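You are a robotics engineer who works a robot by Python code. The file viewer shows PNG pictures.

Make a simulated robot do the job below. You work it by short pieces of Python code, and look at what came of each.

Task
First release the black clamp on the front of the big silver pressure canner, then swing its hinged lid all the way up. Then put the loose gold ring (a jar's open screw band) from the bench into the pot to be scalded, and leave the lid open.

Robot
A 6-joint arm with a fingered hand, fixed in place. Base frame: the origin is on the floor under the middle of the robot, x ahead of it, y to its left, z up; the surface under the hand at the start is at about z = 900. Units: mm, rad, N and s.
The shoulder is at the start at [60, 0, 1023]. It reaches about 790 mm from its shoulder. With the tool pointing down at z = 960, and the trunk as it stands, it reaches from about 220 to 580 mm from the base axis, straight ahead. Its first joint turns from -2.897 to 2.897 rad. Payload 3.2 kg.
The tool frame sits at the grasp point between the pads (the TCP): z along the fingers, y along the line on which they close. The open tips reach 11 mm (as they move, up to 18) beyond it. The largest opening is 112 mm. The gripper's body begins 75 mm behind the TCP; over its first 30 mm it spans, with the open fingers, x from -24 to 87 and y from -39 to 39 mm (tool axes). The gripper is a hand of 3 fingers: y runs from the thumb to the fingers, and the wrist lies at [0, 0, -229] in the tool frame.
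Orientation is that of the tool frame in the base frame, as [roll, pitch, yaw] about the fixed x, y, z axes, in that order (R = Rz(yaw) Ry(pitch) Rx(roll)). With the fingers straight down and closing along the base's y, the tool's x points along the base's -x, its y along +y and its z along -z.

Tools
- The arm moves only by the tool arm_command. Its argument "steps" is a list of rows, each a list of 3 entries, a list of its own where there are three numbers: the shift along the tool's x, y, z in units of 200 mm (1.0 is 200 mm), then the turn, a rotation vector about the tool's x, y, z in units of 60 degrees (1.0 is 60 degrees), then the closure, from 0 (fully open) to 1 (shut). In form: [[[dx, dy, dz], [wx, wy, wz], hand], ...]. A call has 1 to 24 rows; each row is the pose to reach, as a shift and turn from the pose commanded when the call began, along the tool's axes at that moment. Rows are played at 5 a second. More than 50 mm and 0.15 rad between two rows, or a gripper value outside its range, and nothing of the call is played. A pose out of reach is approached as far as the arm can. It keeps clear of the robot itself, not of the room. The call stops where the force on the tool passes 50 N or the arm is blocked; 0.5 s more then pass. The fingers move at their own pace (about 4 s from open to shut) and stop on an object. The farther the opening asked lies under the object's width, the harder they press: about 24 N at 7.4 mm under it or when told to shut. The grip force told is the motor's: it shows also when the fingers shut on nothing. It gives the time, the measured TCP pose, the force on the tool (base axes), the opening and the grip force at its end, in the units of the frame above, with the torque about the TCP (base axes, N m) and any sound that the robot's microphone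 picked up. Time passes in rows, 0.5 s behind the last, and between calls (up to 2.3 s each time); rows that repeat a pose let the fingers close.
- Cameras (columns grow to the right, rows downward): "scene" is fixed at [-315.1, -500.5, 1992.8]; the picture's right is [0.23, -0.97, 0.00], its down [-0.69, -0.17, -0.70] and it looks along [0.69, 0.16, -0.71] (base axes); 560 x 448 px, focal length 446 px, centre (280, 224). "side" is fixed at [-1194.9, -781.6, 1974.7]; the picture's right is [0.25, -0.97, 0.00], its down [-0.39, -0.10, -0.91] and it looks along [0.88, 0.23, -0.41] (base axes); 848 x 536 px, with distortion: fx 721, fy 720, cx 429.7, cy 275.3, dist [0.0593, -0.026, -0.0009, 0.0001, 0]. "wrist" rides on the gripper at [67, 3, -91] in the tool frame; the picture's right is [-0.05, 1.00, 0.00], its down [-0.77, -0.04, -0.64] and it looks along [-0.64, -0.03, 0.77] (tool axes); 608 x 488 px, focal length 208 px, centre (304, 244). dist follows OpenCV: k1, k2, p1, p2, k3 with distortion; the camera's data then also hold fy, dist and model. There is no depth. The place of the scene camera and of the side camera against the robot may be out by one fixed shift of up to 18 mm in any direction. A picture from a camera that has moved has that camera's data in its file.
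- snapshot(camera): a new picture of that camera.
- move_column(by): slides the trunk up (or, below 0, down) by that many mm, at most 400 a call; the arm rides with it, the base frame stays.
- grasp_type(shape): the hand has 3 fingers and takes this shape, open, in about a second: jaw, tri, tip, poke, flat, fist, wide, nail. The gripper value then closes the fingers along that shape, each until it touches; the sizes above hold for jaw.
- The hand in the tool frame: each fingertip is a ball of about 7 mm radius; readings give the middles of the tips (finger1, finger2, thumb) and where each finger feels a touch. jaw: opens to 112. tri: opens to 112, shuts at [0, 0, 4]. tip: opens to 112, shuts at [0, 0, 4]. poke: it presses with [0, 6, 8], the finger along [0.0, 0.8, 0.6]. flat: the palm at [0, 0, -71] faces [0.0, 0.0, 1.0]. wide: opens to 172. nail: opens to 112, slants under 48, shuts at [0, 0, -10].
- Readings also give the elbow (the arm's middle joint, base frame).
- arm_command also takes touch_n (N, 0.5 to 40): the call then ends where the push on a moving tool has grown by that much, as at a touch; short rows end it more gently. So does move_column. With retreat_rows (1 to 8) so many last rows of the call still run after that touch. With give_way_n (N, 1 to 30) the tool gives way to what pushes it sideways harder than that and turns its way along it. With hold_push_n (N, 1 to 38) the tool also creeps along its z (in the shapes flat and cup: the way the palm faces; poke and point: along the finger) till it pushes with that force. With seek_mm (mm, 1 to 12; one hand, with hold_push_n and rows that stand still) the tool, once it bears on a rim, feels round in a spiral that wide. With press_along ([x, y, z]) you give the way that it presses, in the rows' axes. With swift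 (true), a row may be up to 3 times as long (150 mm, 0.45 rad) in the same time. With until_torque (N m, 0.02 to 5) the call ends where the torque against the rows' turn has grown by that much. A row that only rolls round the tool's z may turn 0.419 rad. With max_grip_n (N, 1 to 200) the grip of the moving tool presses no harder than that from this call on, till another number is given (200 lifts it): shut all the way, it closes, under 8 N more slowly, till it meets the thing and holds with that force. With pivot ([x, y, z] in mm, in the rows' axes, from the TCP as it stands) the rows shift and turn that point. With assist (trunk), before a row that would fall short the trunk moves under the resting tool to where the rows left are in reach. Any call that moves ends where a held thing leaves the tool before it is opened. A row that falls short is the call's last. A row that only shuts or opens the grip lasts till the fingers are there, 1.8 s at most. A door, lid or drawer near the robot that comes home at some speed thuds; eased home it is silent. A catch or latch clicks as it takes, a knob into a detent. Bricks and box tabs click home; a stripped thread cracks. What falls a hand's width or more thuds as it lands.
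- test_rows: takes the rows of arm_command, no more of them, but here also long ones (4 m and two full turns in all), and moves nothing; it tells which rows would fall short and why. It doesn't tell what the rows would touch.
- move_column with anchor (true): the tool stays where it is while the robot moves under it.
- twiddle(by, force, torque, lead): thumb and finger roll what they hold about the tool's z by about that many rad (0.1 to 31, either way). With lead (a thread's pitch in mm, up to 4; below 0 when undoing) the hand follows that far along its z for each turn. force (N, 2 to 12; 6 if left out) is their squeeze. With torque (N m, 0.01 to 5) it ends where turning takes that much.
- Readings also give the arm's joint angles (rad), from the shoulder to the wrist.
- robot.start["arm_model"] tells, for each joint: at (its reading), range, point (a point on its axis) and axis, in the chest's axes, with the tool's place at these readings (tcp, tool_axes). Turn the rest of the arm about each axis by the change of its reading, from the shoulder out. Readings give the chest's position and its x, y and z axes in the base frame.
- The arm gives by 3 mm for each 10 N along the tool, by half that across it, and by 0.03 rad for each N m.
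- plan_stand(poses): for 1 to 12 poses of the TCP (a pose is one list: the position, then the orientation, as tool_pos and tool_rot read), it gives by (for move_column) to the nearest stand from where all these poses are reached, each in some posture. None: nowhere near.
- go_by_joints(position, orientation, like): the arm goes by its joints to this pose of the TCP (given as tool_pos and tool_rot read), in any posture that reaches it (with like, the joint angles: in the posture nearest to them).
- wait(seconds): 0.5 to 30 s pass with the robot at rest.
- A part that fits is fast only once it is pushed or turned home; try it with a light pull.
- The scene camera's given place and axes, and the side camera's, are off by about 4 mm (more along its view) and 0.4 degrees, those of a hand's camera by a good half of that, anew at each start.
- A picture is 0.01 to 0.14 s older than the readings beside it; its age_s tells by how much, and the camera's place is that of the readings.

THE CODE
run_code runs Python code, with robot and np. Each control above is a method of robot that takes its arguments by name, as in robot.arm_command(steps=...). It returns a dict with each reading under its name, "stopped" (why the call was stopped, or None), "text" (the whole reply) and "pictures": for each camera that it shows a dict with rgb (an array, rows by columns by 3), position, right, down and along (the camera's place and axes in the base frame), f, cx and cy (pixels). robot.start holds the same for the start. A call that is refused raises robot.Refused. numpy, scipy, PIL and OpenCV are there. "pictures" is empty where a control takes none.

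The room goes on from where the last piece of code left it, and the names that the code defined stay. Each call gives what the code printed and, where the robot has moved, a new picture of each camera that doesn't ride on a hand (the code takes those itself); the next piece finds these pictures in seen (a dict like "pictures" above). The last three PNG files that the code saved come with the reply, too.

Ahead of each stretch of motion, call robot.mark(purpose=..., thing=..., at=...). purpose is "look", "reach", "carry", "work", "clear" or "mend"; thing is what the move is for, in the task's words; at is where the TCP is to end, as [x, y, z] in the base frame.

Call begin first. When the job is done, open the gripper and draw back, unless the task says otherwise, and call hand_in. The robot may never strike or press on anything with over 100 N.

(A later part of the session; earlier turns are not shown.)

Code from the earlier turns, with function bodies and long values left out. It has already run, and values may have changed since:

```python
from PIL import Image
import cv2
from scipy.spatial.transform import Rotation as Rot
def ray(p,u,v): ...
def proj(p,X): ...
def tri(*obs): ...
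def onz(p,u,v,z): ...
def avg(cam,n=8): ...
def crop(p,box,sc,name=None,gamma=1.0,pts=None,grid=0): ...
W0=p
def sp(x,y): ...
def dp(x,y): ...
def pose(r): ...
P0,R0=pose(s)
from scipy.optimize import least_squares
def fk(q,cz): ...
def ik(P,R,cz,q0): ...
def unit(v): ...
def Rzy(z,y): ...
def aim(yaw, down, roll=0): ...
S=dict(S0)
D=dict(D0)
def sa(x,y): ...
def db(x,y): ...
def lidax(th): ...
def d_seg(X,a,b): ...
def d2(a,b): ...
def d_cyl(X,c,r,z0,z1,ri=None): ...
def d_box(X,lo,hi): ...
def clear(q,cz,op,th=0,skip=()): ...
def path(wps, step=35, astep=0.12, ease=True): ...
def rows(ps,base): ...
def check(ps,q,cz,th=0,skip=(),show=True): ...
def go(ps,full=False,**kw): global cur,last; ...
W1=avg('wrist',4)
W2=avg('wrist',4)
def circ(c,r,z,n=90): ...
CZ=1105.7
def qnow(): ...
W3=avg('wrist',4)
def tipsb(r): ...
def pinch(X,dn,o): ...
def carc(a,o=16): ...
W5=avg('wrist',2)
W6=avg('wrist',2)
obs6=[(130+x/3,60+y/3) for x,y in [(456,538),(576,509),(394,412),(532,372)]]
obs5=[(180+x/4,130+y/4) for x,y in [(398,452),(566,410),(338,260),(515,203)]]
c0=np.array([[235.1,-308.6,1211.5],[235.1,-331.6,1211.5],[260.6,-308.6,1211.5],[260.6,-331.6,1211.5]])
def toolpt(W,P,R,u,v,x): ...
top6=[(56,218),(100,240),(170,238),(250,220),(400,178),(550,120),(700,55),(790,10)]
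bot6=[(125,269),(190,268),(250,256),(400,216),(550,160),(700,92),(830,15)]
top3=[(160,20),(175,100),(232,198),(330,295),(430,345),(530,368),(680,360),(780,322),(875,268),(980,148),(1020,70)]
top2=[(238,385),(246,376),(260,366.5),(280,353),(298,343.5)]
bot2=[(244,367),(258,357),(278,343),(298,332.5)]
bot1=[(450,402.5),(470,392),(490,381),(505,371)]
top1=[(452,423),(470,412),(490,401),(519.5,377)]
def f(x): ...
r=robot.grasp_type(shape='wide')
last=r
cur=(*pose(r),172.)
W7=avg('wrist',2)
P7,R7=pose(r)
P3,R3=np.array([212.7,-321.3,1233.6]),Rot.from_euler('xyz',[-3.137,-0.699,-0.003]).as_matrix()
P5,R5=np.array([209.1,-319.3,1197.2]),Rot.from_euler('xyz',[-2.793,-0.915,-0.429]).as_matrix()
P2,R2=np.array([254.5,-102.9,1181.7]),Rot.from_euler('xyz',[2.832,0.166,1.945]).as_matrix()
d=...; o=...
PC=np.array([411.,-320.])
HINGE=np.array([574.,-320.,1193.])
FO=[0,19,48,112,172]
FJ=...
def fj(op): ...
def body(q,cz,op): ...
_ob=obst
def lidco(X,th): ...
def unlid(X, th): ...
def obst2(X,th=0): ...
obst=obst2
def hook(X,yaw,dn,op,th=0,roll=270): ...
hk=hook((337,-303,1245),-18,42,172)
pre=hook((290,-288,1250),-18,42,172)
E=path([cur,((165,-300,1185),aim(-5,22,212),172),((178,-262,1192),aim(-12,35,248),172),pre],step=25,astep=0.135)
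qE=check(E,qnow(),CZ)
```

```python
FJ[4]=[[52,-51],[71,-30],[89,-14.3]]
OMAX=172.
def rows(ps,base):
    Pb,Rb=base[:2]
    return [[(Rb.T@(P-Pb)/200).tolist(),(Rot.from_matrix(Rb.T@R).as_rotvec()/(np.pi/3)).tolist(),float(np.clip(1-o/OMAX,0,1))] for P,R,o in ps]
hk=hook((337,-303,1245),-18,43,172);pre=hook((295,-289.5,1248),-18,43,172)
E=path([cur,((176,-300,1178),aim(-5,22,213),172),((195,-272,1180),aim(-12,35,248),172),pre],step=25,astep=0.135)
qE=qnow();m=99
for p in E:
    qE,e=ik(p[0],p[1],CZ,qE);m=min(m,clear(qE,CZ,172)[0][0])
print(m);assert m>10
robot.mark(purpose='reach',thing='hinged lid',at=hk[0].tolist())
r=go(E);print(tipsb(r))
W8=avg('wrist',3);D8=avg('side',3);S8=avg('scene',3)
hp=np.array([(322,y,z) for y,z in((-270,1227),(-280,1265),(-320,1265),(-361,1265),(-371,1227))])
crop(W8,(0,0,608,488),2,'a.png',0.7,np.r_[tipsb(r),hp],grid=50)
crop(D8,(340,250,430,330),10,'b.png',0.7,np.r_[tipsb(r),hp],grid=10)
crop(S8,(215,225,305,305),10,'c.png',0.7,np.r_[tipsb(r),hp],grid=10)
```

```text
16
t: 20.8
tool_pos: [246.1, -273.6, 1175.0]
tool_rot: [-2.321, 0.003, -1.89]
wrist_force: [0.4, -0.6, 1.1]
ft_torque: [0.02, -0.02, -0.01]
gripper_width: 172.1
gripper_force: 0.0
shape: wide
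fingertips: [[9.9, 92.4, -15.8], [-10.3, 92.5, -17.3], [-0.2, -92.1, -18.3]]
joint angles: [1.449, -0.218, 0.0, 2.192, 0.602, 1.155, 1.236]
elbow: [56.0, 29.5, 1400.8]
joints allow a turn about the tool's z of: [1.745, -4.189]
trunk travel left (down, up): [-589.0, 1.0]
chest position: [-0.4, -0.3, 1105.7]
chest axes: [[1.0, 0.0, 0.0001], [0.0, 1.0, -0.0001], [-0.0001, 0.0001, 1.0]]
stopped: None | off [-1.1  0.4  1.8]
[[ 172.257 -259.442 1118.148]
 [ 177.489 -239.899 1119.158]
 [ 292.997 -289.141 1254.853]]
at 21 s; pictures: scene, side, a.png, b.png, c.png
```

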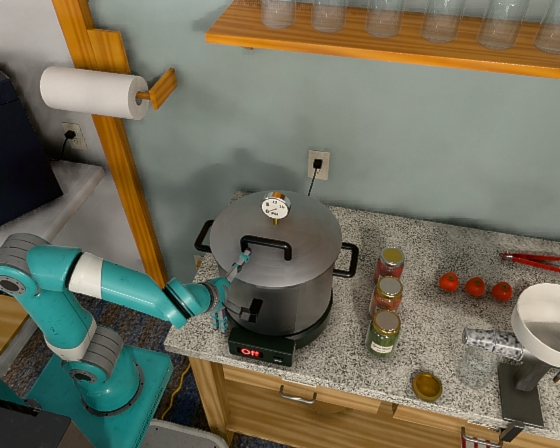

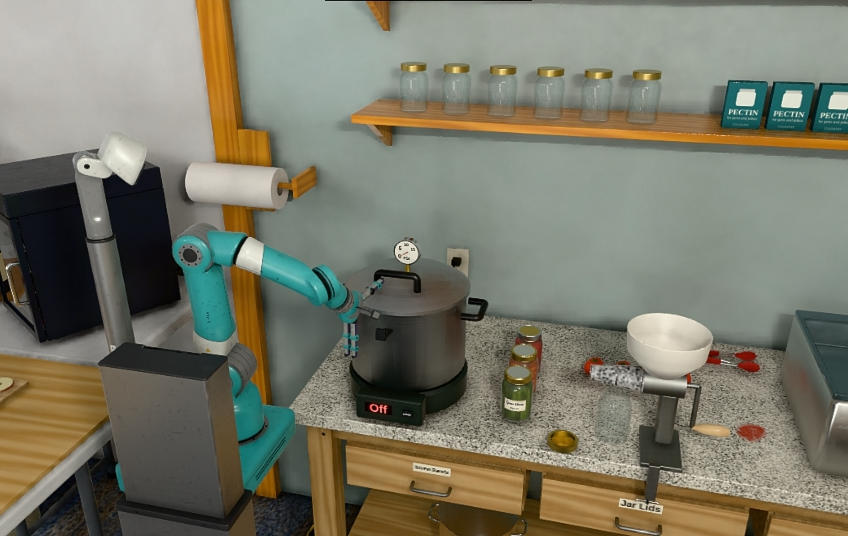

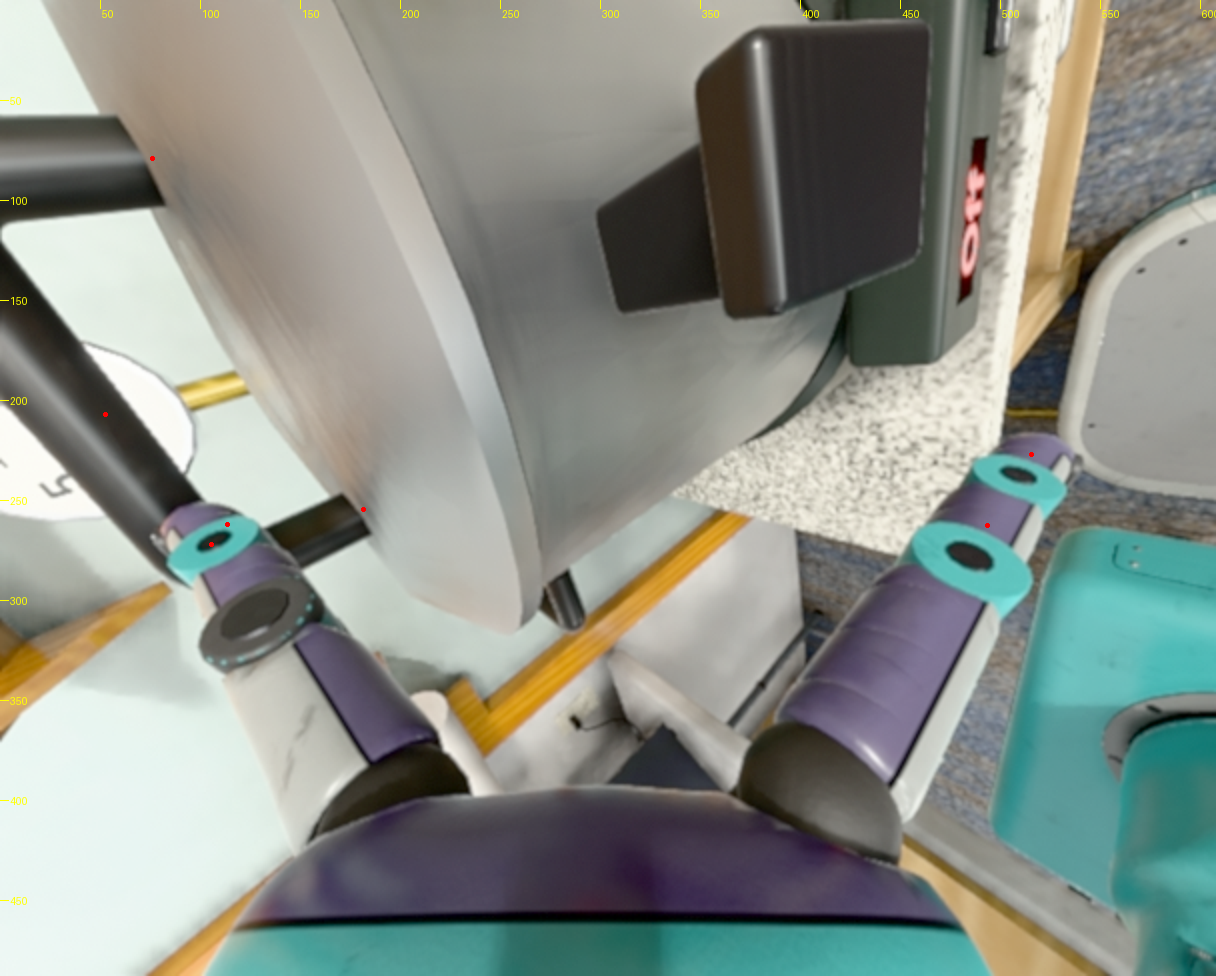

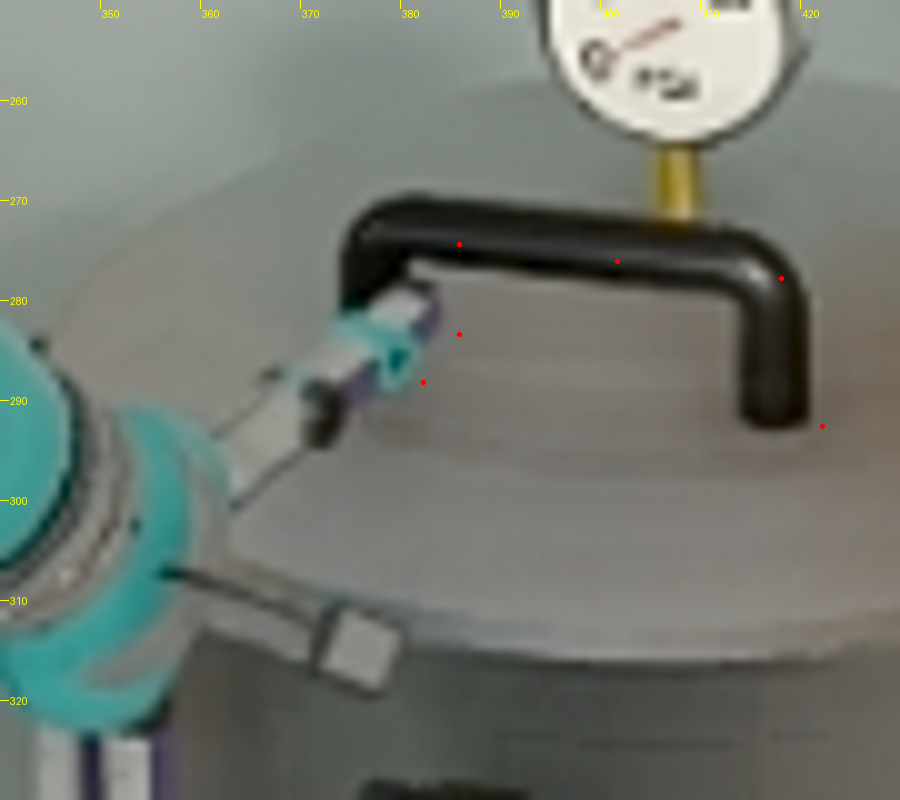

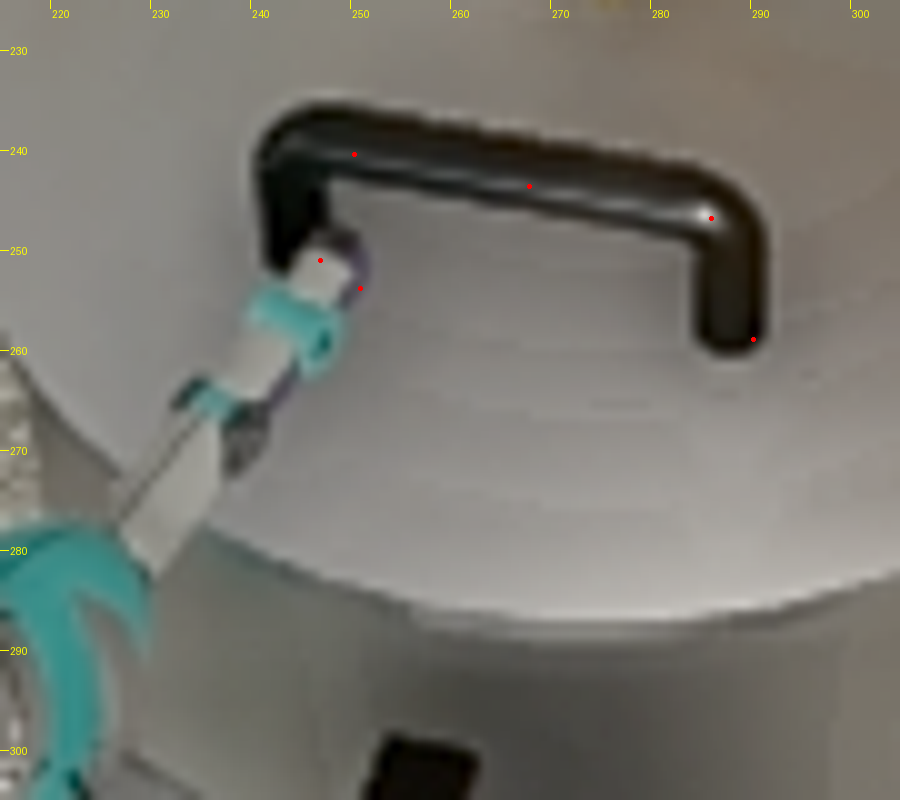

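```python
FJ[4]=[[55,-53],[75,-33],[92.2,-18]]
ps=[hook(X,-18,43,172) for X in[(301,-291.5,1249),(310,-294.5,1246.5),(320,-298,1246),(330,-301,1246),(339,-304,1246.5)]]
q=check(ps,qnow(),CZ)
ths=[0,1,2.5,4.5,7,9.5,12,14.5,16.5,18]
L1=[hook((339,-304,1251),-18,43-0.15*t,172,t) for t in ths]
q=check(L1,q,CZ,ths)
r=go(ps,touch_n=5);print(tipsb(r))
W9=avg('wrist',2);crop(W9,(0,0,608,488),2,'a.png',0.7,np.r_[tipsb(r),hp],grid=50)
```

```text
0 [ 254. -276. 1169.] [ 1.42 -0.2   2.2   0.63  1.11  1.24] err 0.0 [(12, 'handle', 'thumb'), (16, 'lid', 'thumb'), (31, 'clamp', 'cam')]
1 [ 263. -279. 1167.] [ 1.38 -0.18  2.19  0.65  1.07  1.27] err 0.0 [(8, 'handle', 'thumb'), (11, 'lid', 'thumb'), (26, 'clamp', 'cam')]
2 [ 273. -283. 1166.] [ 1.34 -0.16  2.18  0.67  1.03  1.3 ] err 0.0 [(5, 'handle', 'thumb'), (9, 'lid', 'thumb'), (25, 'clamp', 'cam')]
3 [ 283. -286. 1166.] [ 1.3  -0.14  2.16  0.68  1.    1.33] err 0.0 [(5, 'handle', 'thumb'), (7, 'lid', 'thumb'), (25, 'clamp', 'cam')]
4 [ 292. -289. 1167.] [ 1.27 -0.13  2.14  0.68  0.97  1.37] err 0.0 [(5, 'handle', 'thumb'), (7, 'lid', 'thumb'), (22, 'clamp', 'fing')]
0 [ 292. -289. 1171.] [ 1.27 -0.13  2.13  0.67  0.98  1.38] err 0.0 [(0, 'handle', 'thumb'), (11, 'lid', 'thumb'), (22, 'clamp', 'fing')]
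1 [ 292. -289. 1176.] [ 1.26 -0.14  2.1   0.62  1.    1.42] err 0.0 [(0, 'handle', 'thumb'), (11, 'lid', 'thumb'), (22, 'clamp', 'fing')]
2 [ 292. -289. 1183.] [ 1.25 -0.14  2.07  0.56  1.01  1.48] err 0.0 [(0, 'handle', 'thumb'), (11, 'lid', 'thumb'), (23, 'clamp', 'fing')]
3 [ 292. -289. 1193.] [ 1.23 -0.15  2.02  0.48  1.04  1.56] err 0.0 [(0, 'handle', 'thumb'), (11, 'lid', 'thumb'), (23, 'clamp', 'fing')]
4 [ 292. -289. 1205.] [ 1.2  -0.15  1.95  0.38  1.09  1.64] err 0.0 [(1, 'handle', 'thumb'), (11, 'lid', 'thumb'), (24, 'clamp', 'fing')]
5 [ 294. -289. 1217.] [ 1.18 -0.14  1.88  0.28  1.14  1.72] err 0.0 [(1, 'handle', 'thumb'), (10, 'lid', 'thumb'), (24, 'clamp', 'fing')]
6 [ 295. -289. 1228.] [ 1.14 -0.13  1.81  0.19  1.19  1.78] err 0.0 [(1, 'handle', 'thumb'), (10, 'lid', 'thumb'), (25, 'clamp', 'fing')]
7 [ 298. -290. 1240.] [ 1.11 -0.12  1.73  0.09  1.26  1.84] err 0.0 [(1, 'handle', 'thumb'), (10, 'lid', 'thumb'), (27, 'clamp', 'fing')]
8 [ 300. -290. 1249.] [ 1.09 -0.1   1.67  0.02  1.31  1.87] err 0.0 [(1, 'handle', 'thumb'), (10, 'lid', 'thumb'), (33, 'clamp', 'fing')]
9 [ 302. -290. 1256.] [ 1.07 -0.09  1.62 -0.03  1.36  1.89] err 0.0 [(1, 'handle', 'thumb'), (10, 'lid', 'thumb'), (39, 'clamp', 'fing')]
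t: 23.1
tool_pos: [291.4, -286.9, 1169.2]
tool_rot: [-2.321, 0.003, -1.888]
wrist_force: [0.5, 0.7, -0.2]
ft_torque: [0.01, 0.04, 0.01]
gripper_width: 172.1
gripper_force: 0.1
shape: wide
fingertips: [[9.9, 92.4, -15.8], [-10.3, 92.5, -17.3], [-0.2, -92.1, -18.3]]
joint angles: [1.274, -0.129, 0.0, 2.135, 0.674, 0.981, 1.379]
elbow: [59.7, 5.1, 1401.1]
joints allow a turn about the tool's z of: [1.571, -4.363]
trunk travel left (down, up): [-589.0, 1.0]
chest position: [-0.3, -0.4, 1105.7]
chest axes: [[1.0, 0.0, 0.0], [0.0, 1.0, 0.0], [0.0, 0.0, 1.0]]
stopped: None | off [-0.3  1.7  2.4]
[[ 217.529 -272.889 1112.348]
 [ 222.721 -253.336 1113.358]
 [ 338.328 -302.348 1249.053]]
at 23 s; pictures: scene, side, a.png
```

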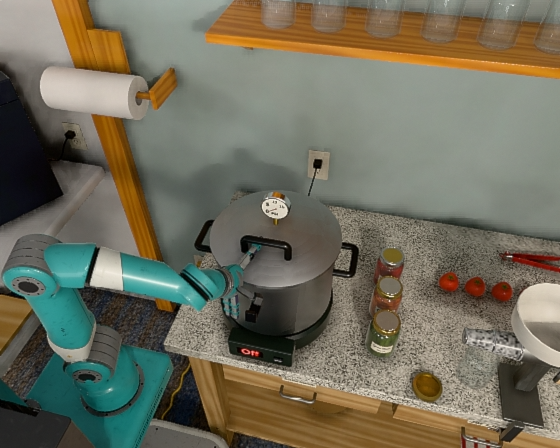

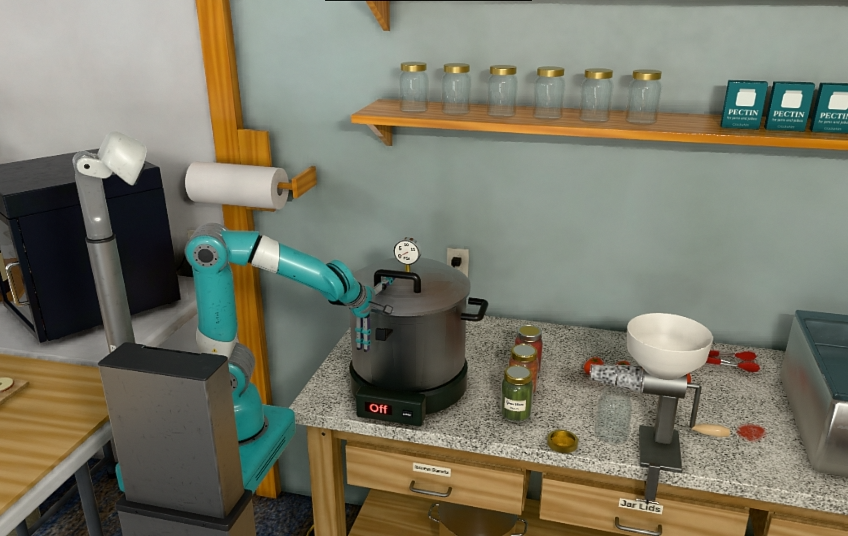

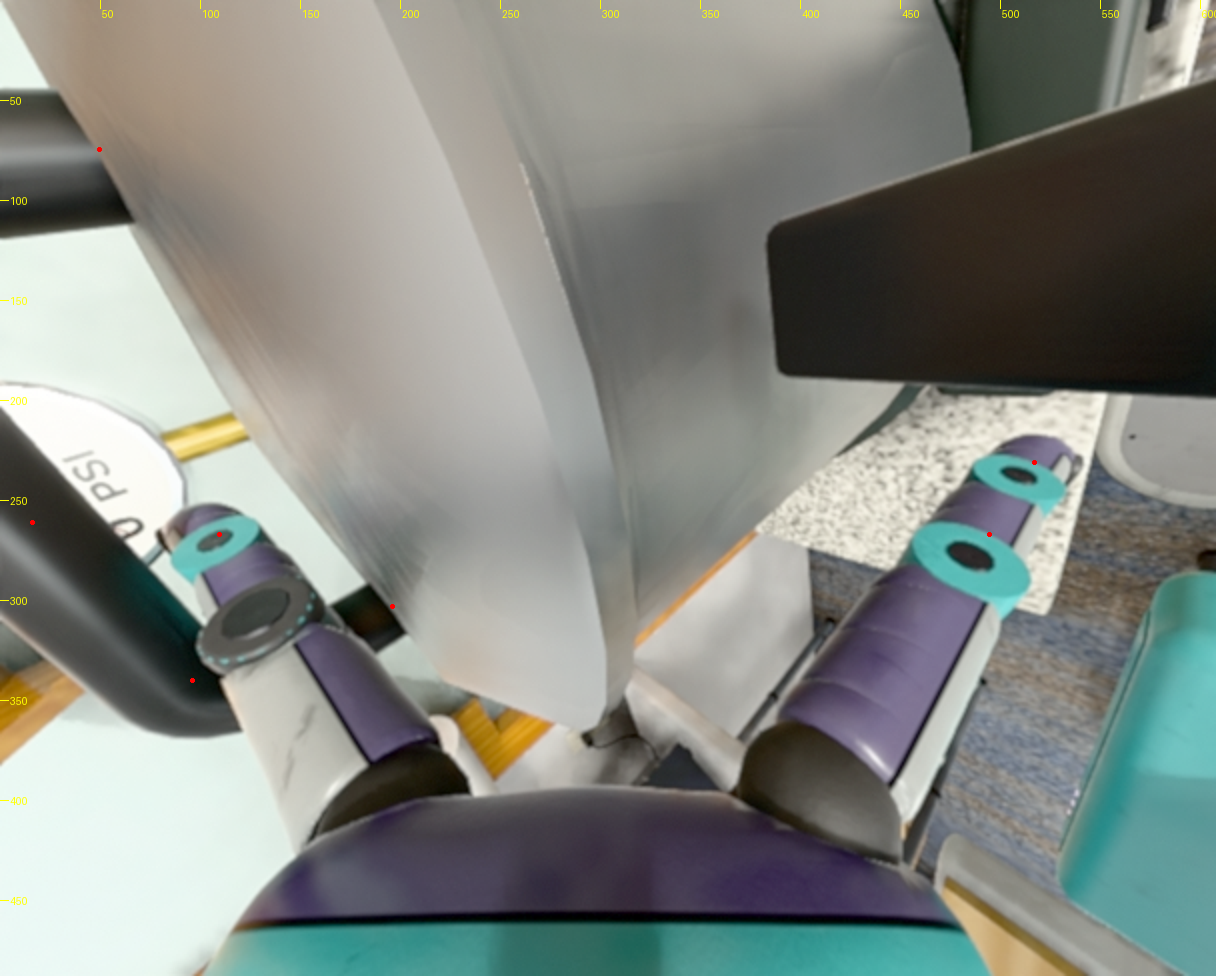

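```python
robot.mark(purpose='work',thing='hinged lid',at=L1[-1][0].tolist())
r=go(L1,touch_n=22);print(tipsb(r))
W10=avg('wrist',2);D10=avg('side',3);S10=avg('scene',3)
def fix(p,c): p=dict(p);p['position']=c['position'];return p
D10=fix(D10,D);S10=fix(S10,S)
def lidpts(X,th): return HINGE+Rot.from_euler('y',th,degrees=True).apply(np.array(X,float)-HINGE)
LP=np.r_[circ(PC,161,1191.5,40),hp]
crop(W10,(0,0,608,488),2,'a.png',0.7,np.r_[tipsb(r),lidpts(LP,18)],grid=50)
crop(D10,(310,200,500,350),6,'b.png',0.7,np.r_[tipsb(r),lidpts(LP,18)],grid=10)
```

```text
t: 27.2
tool_pos: [298.4, -289.6, 1252.8]
tool_rot: [-2.589, -0.093, -1.872]
wrist_force: [-5.1, 1.5, -13.9]
ft_torque: [0.01, 0.37, 0.05]
gripper_width: 162.9
gripper_force: 0.1
shape: wide
fingertips: [[9.9, 92.4, -15.8], [-10.3, 92.5, -17.3], [-0.3, -85.1, -13.0]]
touch: [-, -, [0.7, -82.9, -37.0]]
joint angles: [1.066, -0.079, 0.0, 1.613, -0.045, 1.365, 1.895]
elbow: [66.1, -11.3, 1404.3]
joints allow a turn about the tool's z of: [1.047, -4.887]
trunk travel left (down, up): [-589.0, 1.0]
chest position: [-0.5, -0.7, 1105.7]
chest axes: [[1.0, -0.0001, 0.0001], [0.0001, 1.0, 0.0003], [-0.0001, -0.0003, 1.0]]
stopped: None | off [-3.2  0.2 -3.5]
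[[ 211.483 -276.329 1218.819]
 [ 216.65  -256.755 1218.162]
 [ 362.681 -303.837 1308.265]]
at 30 s; pictures: scene, side, a.png, b.png
```

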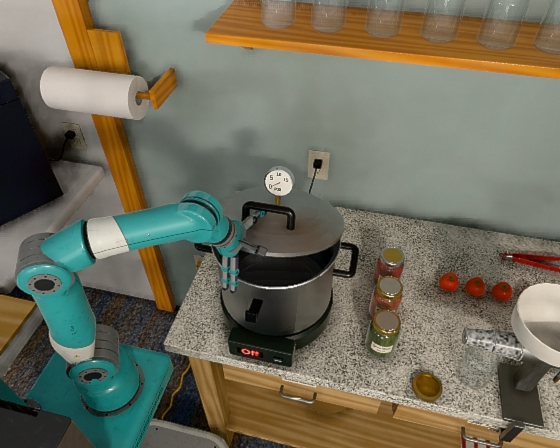

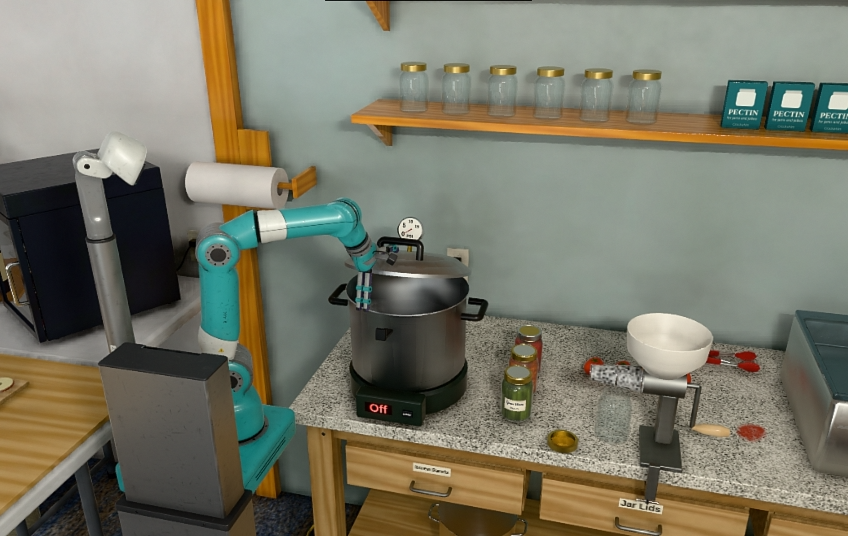

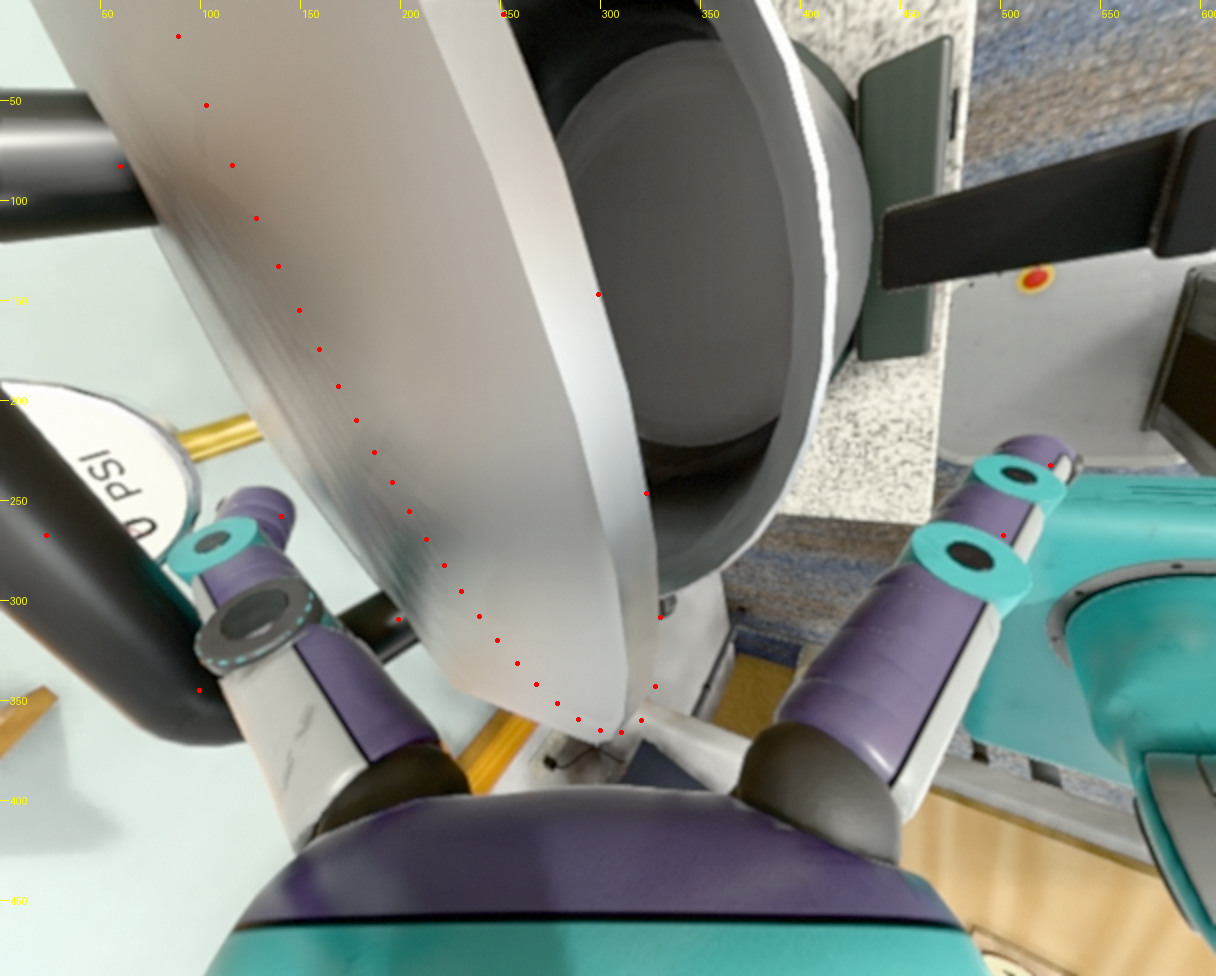

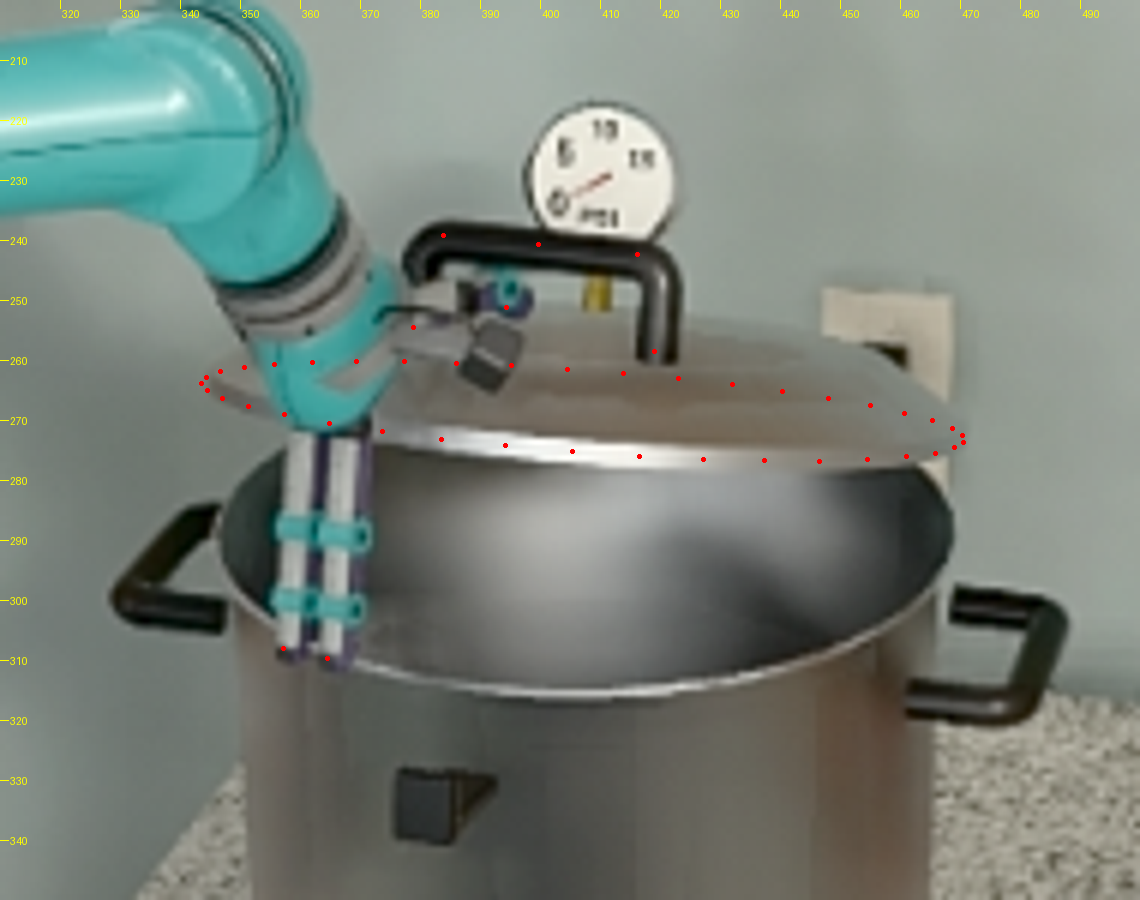

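```python
ps=[hook((340,-304.3,1251),-18,40.3,172,t) for t in (17.3,16.6,16.0)]
robot.mark(purpose='work',thing='hinged lid',at=ps[-1][0].tolist())
r=go(ps);print(tipsb(r))
W11=avg('wrist',2);D11=fix(avg('side',3),D)
crop(W11,(0,0,608,488),2,'a.png',0.7,np.r_[tipsb(r),lidpts(LP,17.3)],grid=50)
a=crop(D10,(380,205,480,295),6,None,0.7,grid=10);b=crop(D11,(380,205,480,295),6,None,0.7,grid=10)
im=Image.new('RGB',(1200,540));im.paste(a,(0,0));im.paste(b,(600,0));im.save('b.png')
```

```text
t: 31.8
tool_pos: [300.1, -291.3, 1247.4]
tool_rot: [-2.542, -0.082, -1.874]
wrist_force: [0.3, 1.0, 0.4]
ft_torque: [-0.01, -0.01, -0.03]
gripper_width: 171.5
gripper_force: 0.1
shape: wide
fingertips: [[9.9, 92.4, -15.8], [-10.3, 92.5, -17.3], [0.0, -93.4, -19.1]]
joint angles: [1.098, -0.099, 0.0, 1.676, 0.045, 1.3, 1.859]
elbow: [62.1, -2.0, 1401.3]
joints allow a turn about the tool's z of: [1.047, -4.712]
trunk travel left (down, up): [-589.0, 1.0]
chest position: [-0.3, -0.3, 1105.8]
chest axes: [[1.0, 0.0001, 0.0001], [-0.0001, 1.0, -0.0001], [-0.0001, 0.0001, 1.0]]
stopped: None | off [-0.4 -1.2  0.9]
[[ 214.886 -278.335 1209.244]
 [ 220.039 -258.751 1208.768]
 [ 365.079 -305.752 1315.644]]
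at 32 s; pictures: scene, side, a.png, b.png
```

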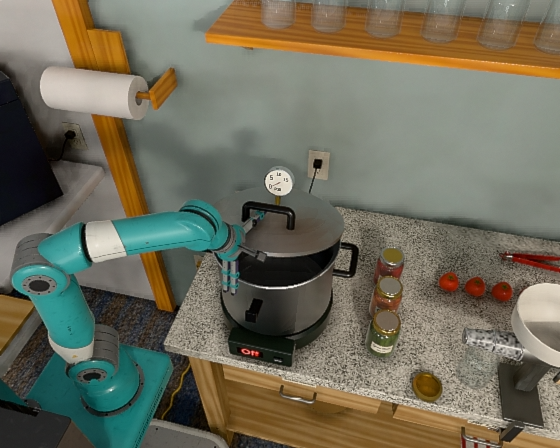

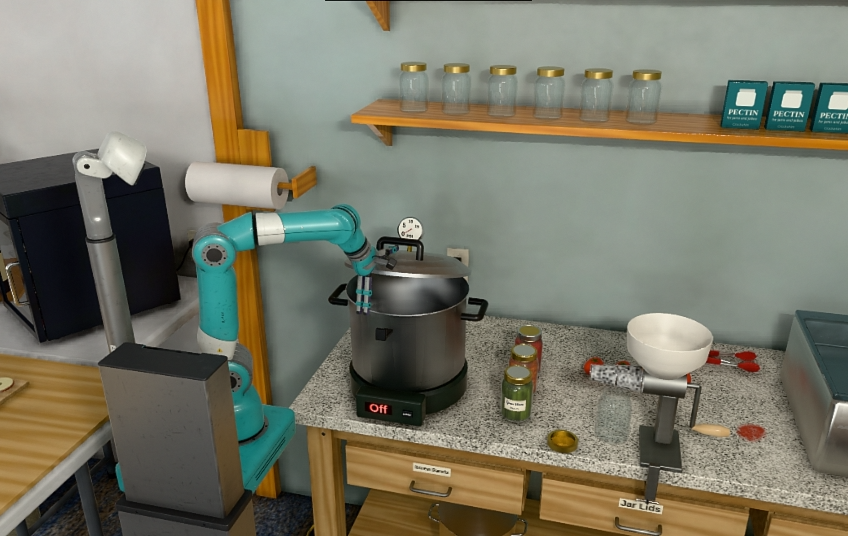

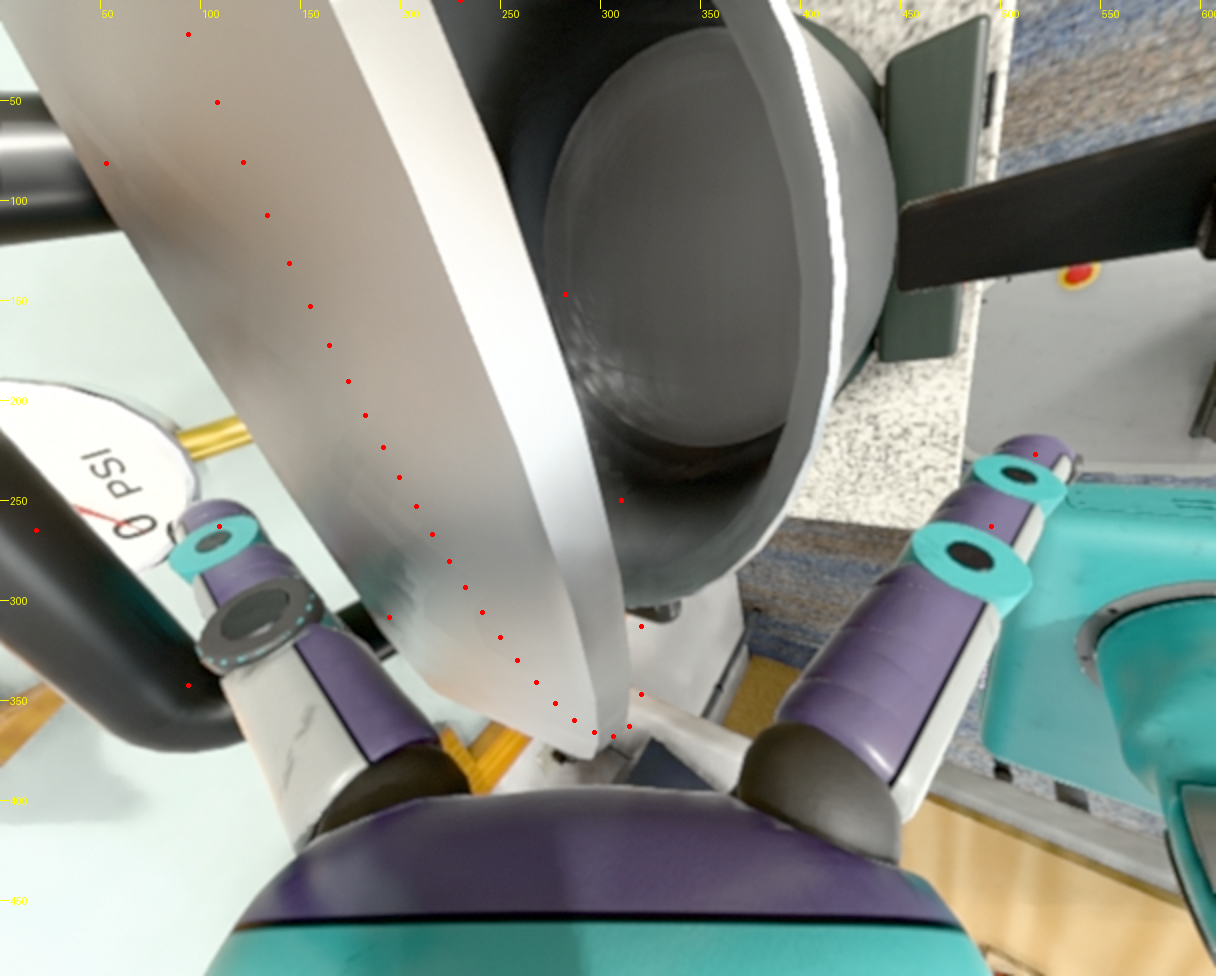

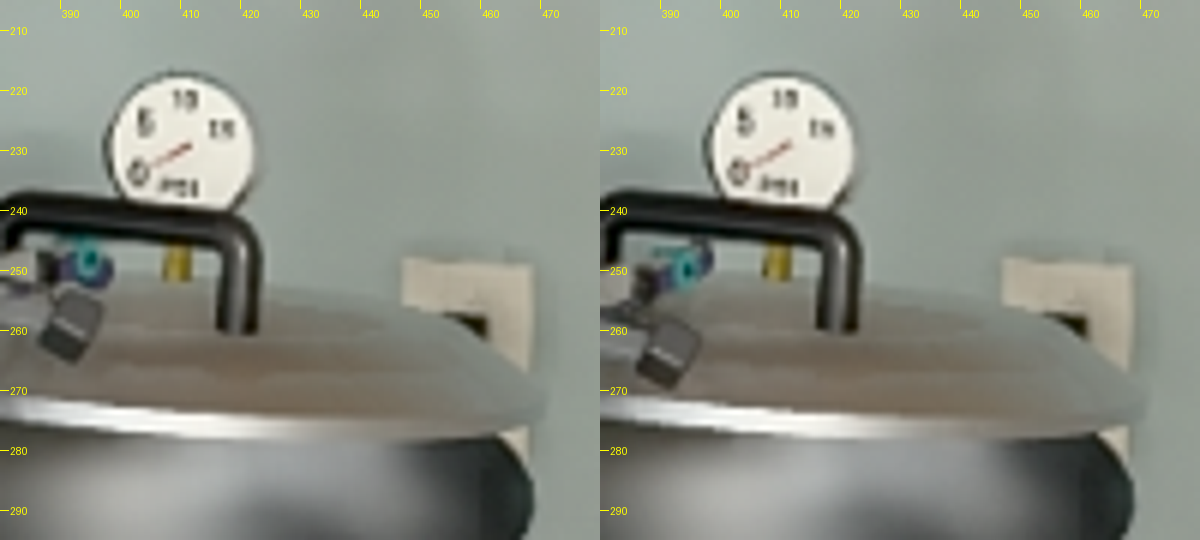

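```python
TH=17.8
def push(th,u=257,w=80,n=-8.5,yaw=None,dn=None,op=None,roll=None):
    k=np.clip((th-18)/72,0,1)
    yaw=-28+13*k if yaw is None else yaw;dn=-5-5*k if dn is None else dn;op=112+55*k if op is None else op
    R=aim(yaw,dn,(262+8*k) if roll is None else roll);t=fj(op)[2];U,Wv,N=lidax(th)
    return (HINGE+u*U+w*Wv+n*N-R@[0,t[0],t[1]],R,op)
print(push(18)[1][:,0]@lidax(18)[2])
w1=hook((298,-291,1248),-18,41,172,TH)
w2=push(TH,305,84,-45,-23,30,140,266)
w3=push(TH,275,82,-24,-27,4,115,263)
F=path([cur,w1,w2,w3,push(TH,n=-14)],step=18,astep=0.125)
qF=check(F,qnow(),CZ,TH)
ths=list(range(20,120,8))
q=check([push(t) for t in ths],qF,CZ,ths)
print(robot.test_rows(steps=rows(F+[push(t) for t in (40,60,80,100,110)],cur))['text'])
```

```text
-0.015114572585650408
0 [ 292. -289. 1249.] [ 1.12 -0.12  1.69  0.04  1.31  1.84] err 0.0 [(3, 'lid', 'thumb'), (8, 'handle', 'thumb'), (33, 'clamp', 'fing')]
1 [ 276. -285. 1254.] [ 1.16 -0.14  1.69  0.02  1.37  1.79] err 0.0 [(6, 'lid', 'thumb'), (9, 'handle', 'thumb'), (39, 'clamp', 'fing')]
2 [ 263. -280. 1261.] [ 1.19 -0.17  1.68 -0.01  1.44  1.75] err 0.0 [(11, 'lid', 'thumb'), (15, 'handle', 'thumb'), (49, 'clamp', 'fing')]
3 [ 262. -274. 1269.] [ 1.2  -0.2   1.69  0.02  1.44  1.74] err 0.0 [(16, 'handle', 'thumb'), (20, 'lid', 'thumb'), (56, 'clamp', 'fing')]
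4 [ 273. -267. 1280.] [ 1.22 -0.25  1.76  0.17  1.35  1.73] err 0.0 [(14, 'handle', 'thumb'), (33, 'lid', 'thumb'), (60, 'clamp', 'fing')]
5 [ 291. -260. 1291.] [ 1.19 -0.3   1.83  0.31  1.23  1.75] err 0.0 [(15, 'handle', 'thumb'), (46, 'lid', 'thumb'), (53, 'pot', 'fing')]
6 [ 307. -253. 1301.] [ 1.17 -0.34  1.9   0.46  1.12  1.74] err 0.0 [(23, 'handle', 'thumb'), (31, 'lid', 'fing'), (46, 'pot', 'fing')]
7 [ 312. -247. 1307.] [ 1.18 -0.39  2.    0.65  1.03  1.64] err 0.0 [(23, 'lid', 'fing'), (33, 'handle', 'thumb'), (45, 'pot', 'fing')]
8 [ 312. -242. 1311.] [ 1.21 -0.45  2.11  0.87  0.94  1.49] err 0.0 [(20, 'lid', 'fing'), (42, 'handle', 'thumb'), (45, 'pot', 'fing')]
9 [ 311. -238. 1314.] [ 1.22 -0.5   2.22  1.1   0.89  1.29] err 0.0 [(17, 'lid', 'fing'), (48, 'pot', 'fing'), (50, 'handle', 'thumb')]
10 [ 310. -234. 1316.] [ 1.23 -0.53  2.33  1.35  0.88  1.06] err 0.0 [(13, 'lid', 'fing'), (51, 'pot', 'fing'), (56, 'handle', 'thumb')]
11 [ 310. -231. 1318.] [ 1.21 -0.55  2.44  1.61  0.9   0.79] err 0.0 [(10, 'lid', 'fing'), (51, 'handle', 'fing'), (55, 'pot', 'fing')]
12 [ 317. -229. 1319.] [ 1.15 -0.53  2.5   1.85  0.91  0.55] err 0.0 [(6, 'lid', 'fing'), (42, 'handle', 'fing'), (59, 'pot', 'fing')]
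13 [ 321. -228. 1320.] [ 1.11 -0.52  2.53  1.96  0.93  0.43] err 0.0 [(4, 'lid', 'fing'), (38, 'handle', 'fing'), (60, 'pot', 'fing')]
0 [ 326. -228. 1335.] [ 1.09 -0.52  2.47  1.94  0.88  0.51] err 0.0 [(-1, 'lid', 'fing'), (33, 'handle', 'fing'), (76, 'pot', 'fing')]
1 [ 340. -229. 1372.] [ 1.04 -0.5   2.33  1.88  0.79  0.69] err 0.0 [(-1, 'lid', 'fing'), (34, 'handle', 'fing'), (101, 'gauge', 'fing')]
2 [ 358. -231. 1406.] [ 0.97 -0.46  2.18  1.82  0.69  0.84] err 0.0 [(-2, 'lid', 'fing'), (34, 'handle', 'fing'), (101, 'gauge', 'fing')]
3 [ 381. -232. 1437.] [ 0.9  -0.4   2.03  1.77  0.61  0.99] err 0.0 [(-2, 'lid', 'fing'), (35, 'handle', 'fing'), (100, 'gauge', 'fing')]
4 [ 407. -233. 1466.] [ 0.82 -0.31  1.87  1.7   0.53  1.13] err 0.0 [(-3, 'lid', 'fing'), (35, 'handle', 'fing'), (100, 'gauge', 'fing')]
5 [ 437. -235. 1490.] [ 0.75 -0.22  1.71  1.61  0.46  1.28] err 0.0 [(-3, 'lid', 'fing'), (35, 'handle', 'fing'), (100, 'gauge', 'fing')]
6 [ 469. -236. 1510.] [ 0.69 -0.11  1.54  1.49  0.41  1.45] err 0.0 [(-3, 'lid', 'fing'), (35, 'handle', 'fing'), (99, 'gauge', 'fing')]
7 [ 503. -237. 1526.] [0.64 0.   1.36 1.35 0.38 1.64] err 0.0 [(-3, 'lid', 'fing'), (35, 'handle', 'fing'), (99, 'gauge', 'fing')]
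8 [ 539. -239. 1536.] [0.59 0.13 1.16 1.18 0.37 1.83] err 0.0 [(-3, 'lid', 'fing'), (35, 'handle', 'fing'), (98, 'gauge', 'fing')]
9 [ 575. -240. 1541.] [0.55 0.28 0.95 0.97 0.37 2.06] err 0.0 [(-3, 'lid', 'fing'), (34, 'handle', 'fing'), (98, 'gauge', 'fing')]
10 [ 611. -240. 1539.] [0.5  0.43 0.72 0.68 0.39 2.34] err 0.0 [(-3, 'lid', 'fing'), (34, 'handle', 'fing'), (87, 'shelf', 'thumb')]
11 [ 646. -240. 1531.] [0.46 0.7  0.24 0.28 0.56 2.66] err 1.1 [(-2, 'lid', 'fing'), (34, 'handle', 'fing'), (53, 'shelf', 'thumb')]
12 [ 679. -240. 1519.] [0.42 0.77 0.24 0.29 0.44 2.69] err 13.8 [(-1, 'lid', 'fing'), (22, 'shelf', 'thumb'), (37, 'handle', 'fing')]
would fall short: row 19 (row 19: the arm is stretched; short by 12.0 mm and 0.0 rad; no clear posture reaches the last pose from here; with assist the robot looks for a place from which the rows are in reach)
fingertips at the last pose, as now bent (base frame): [[651.0, -250.0, 1437.0], [654.0, -230.0, 1436.0], [619.0, -231.0, 1619.0]]
at 32 s; pictures: scene, side
```

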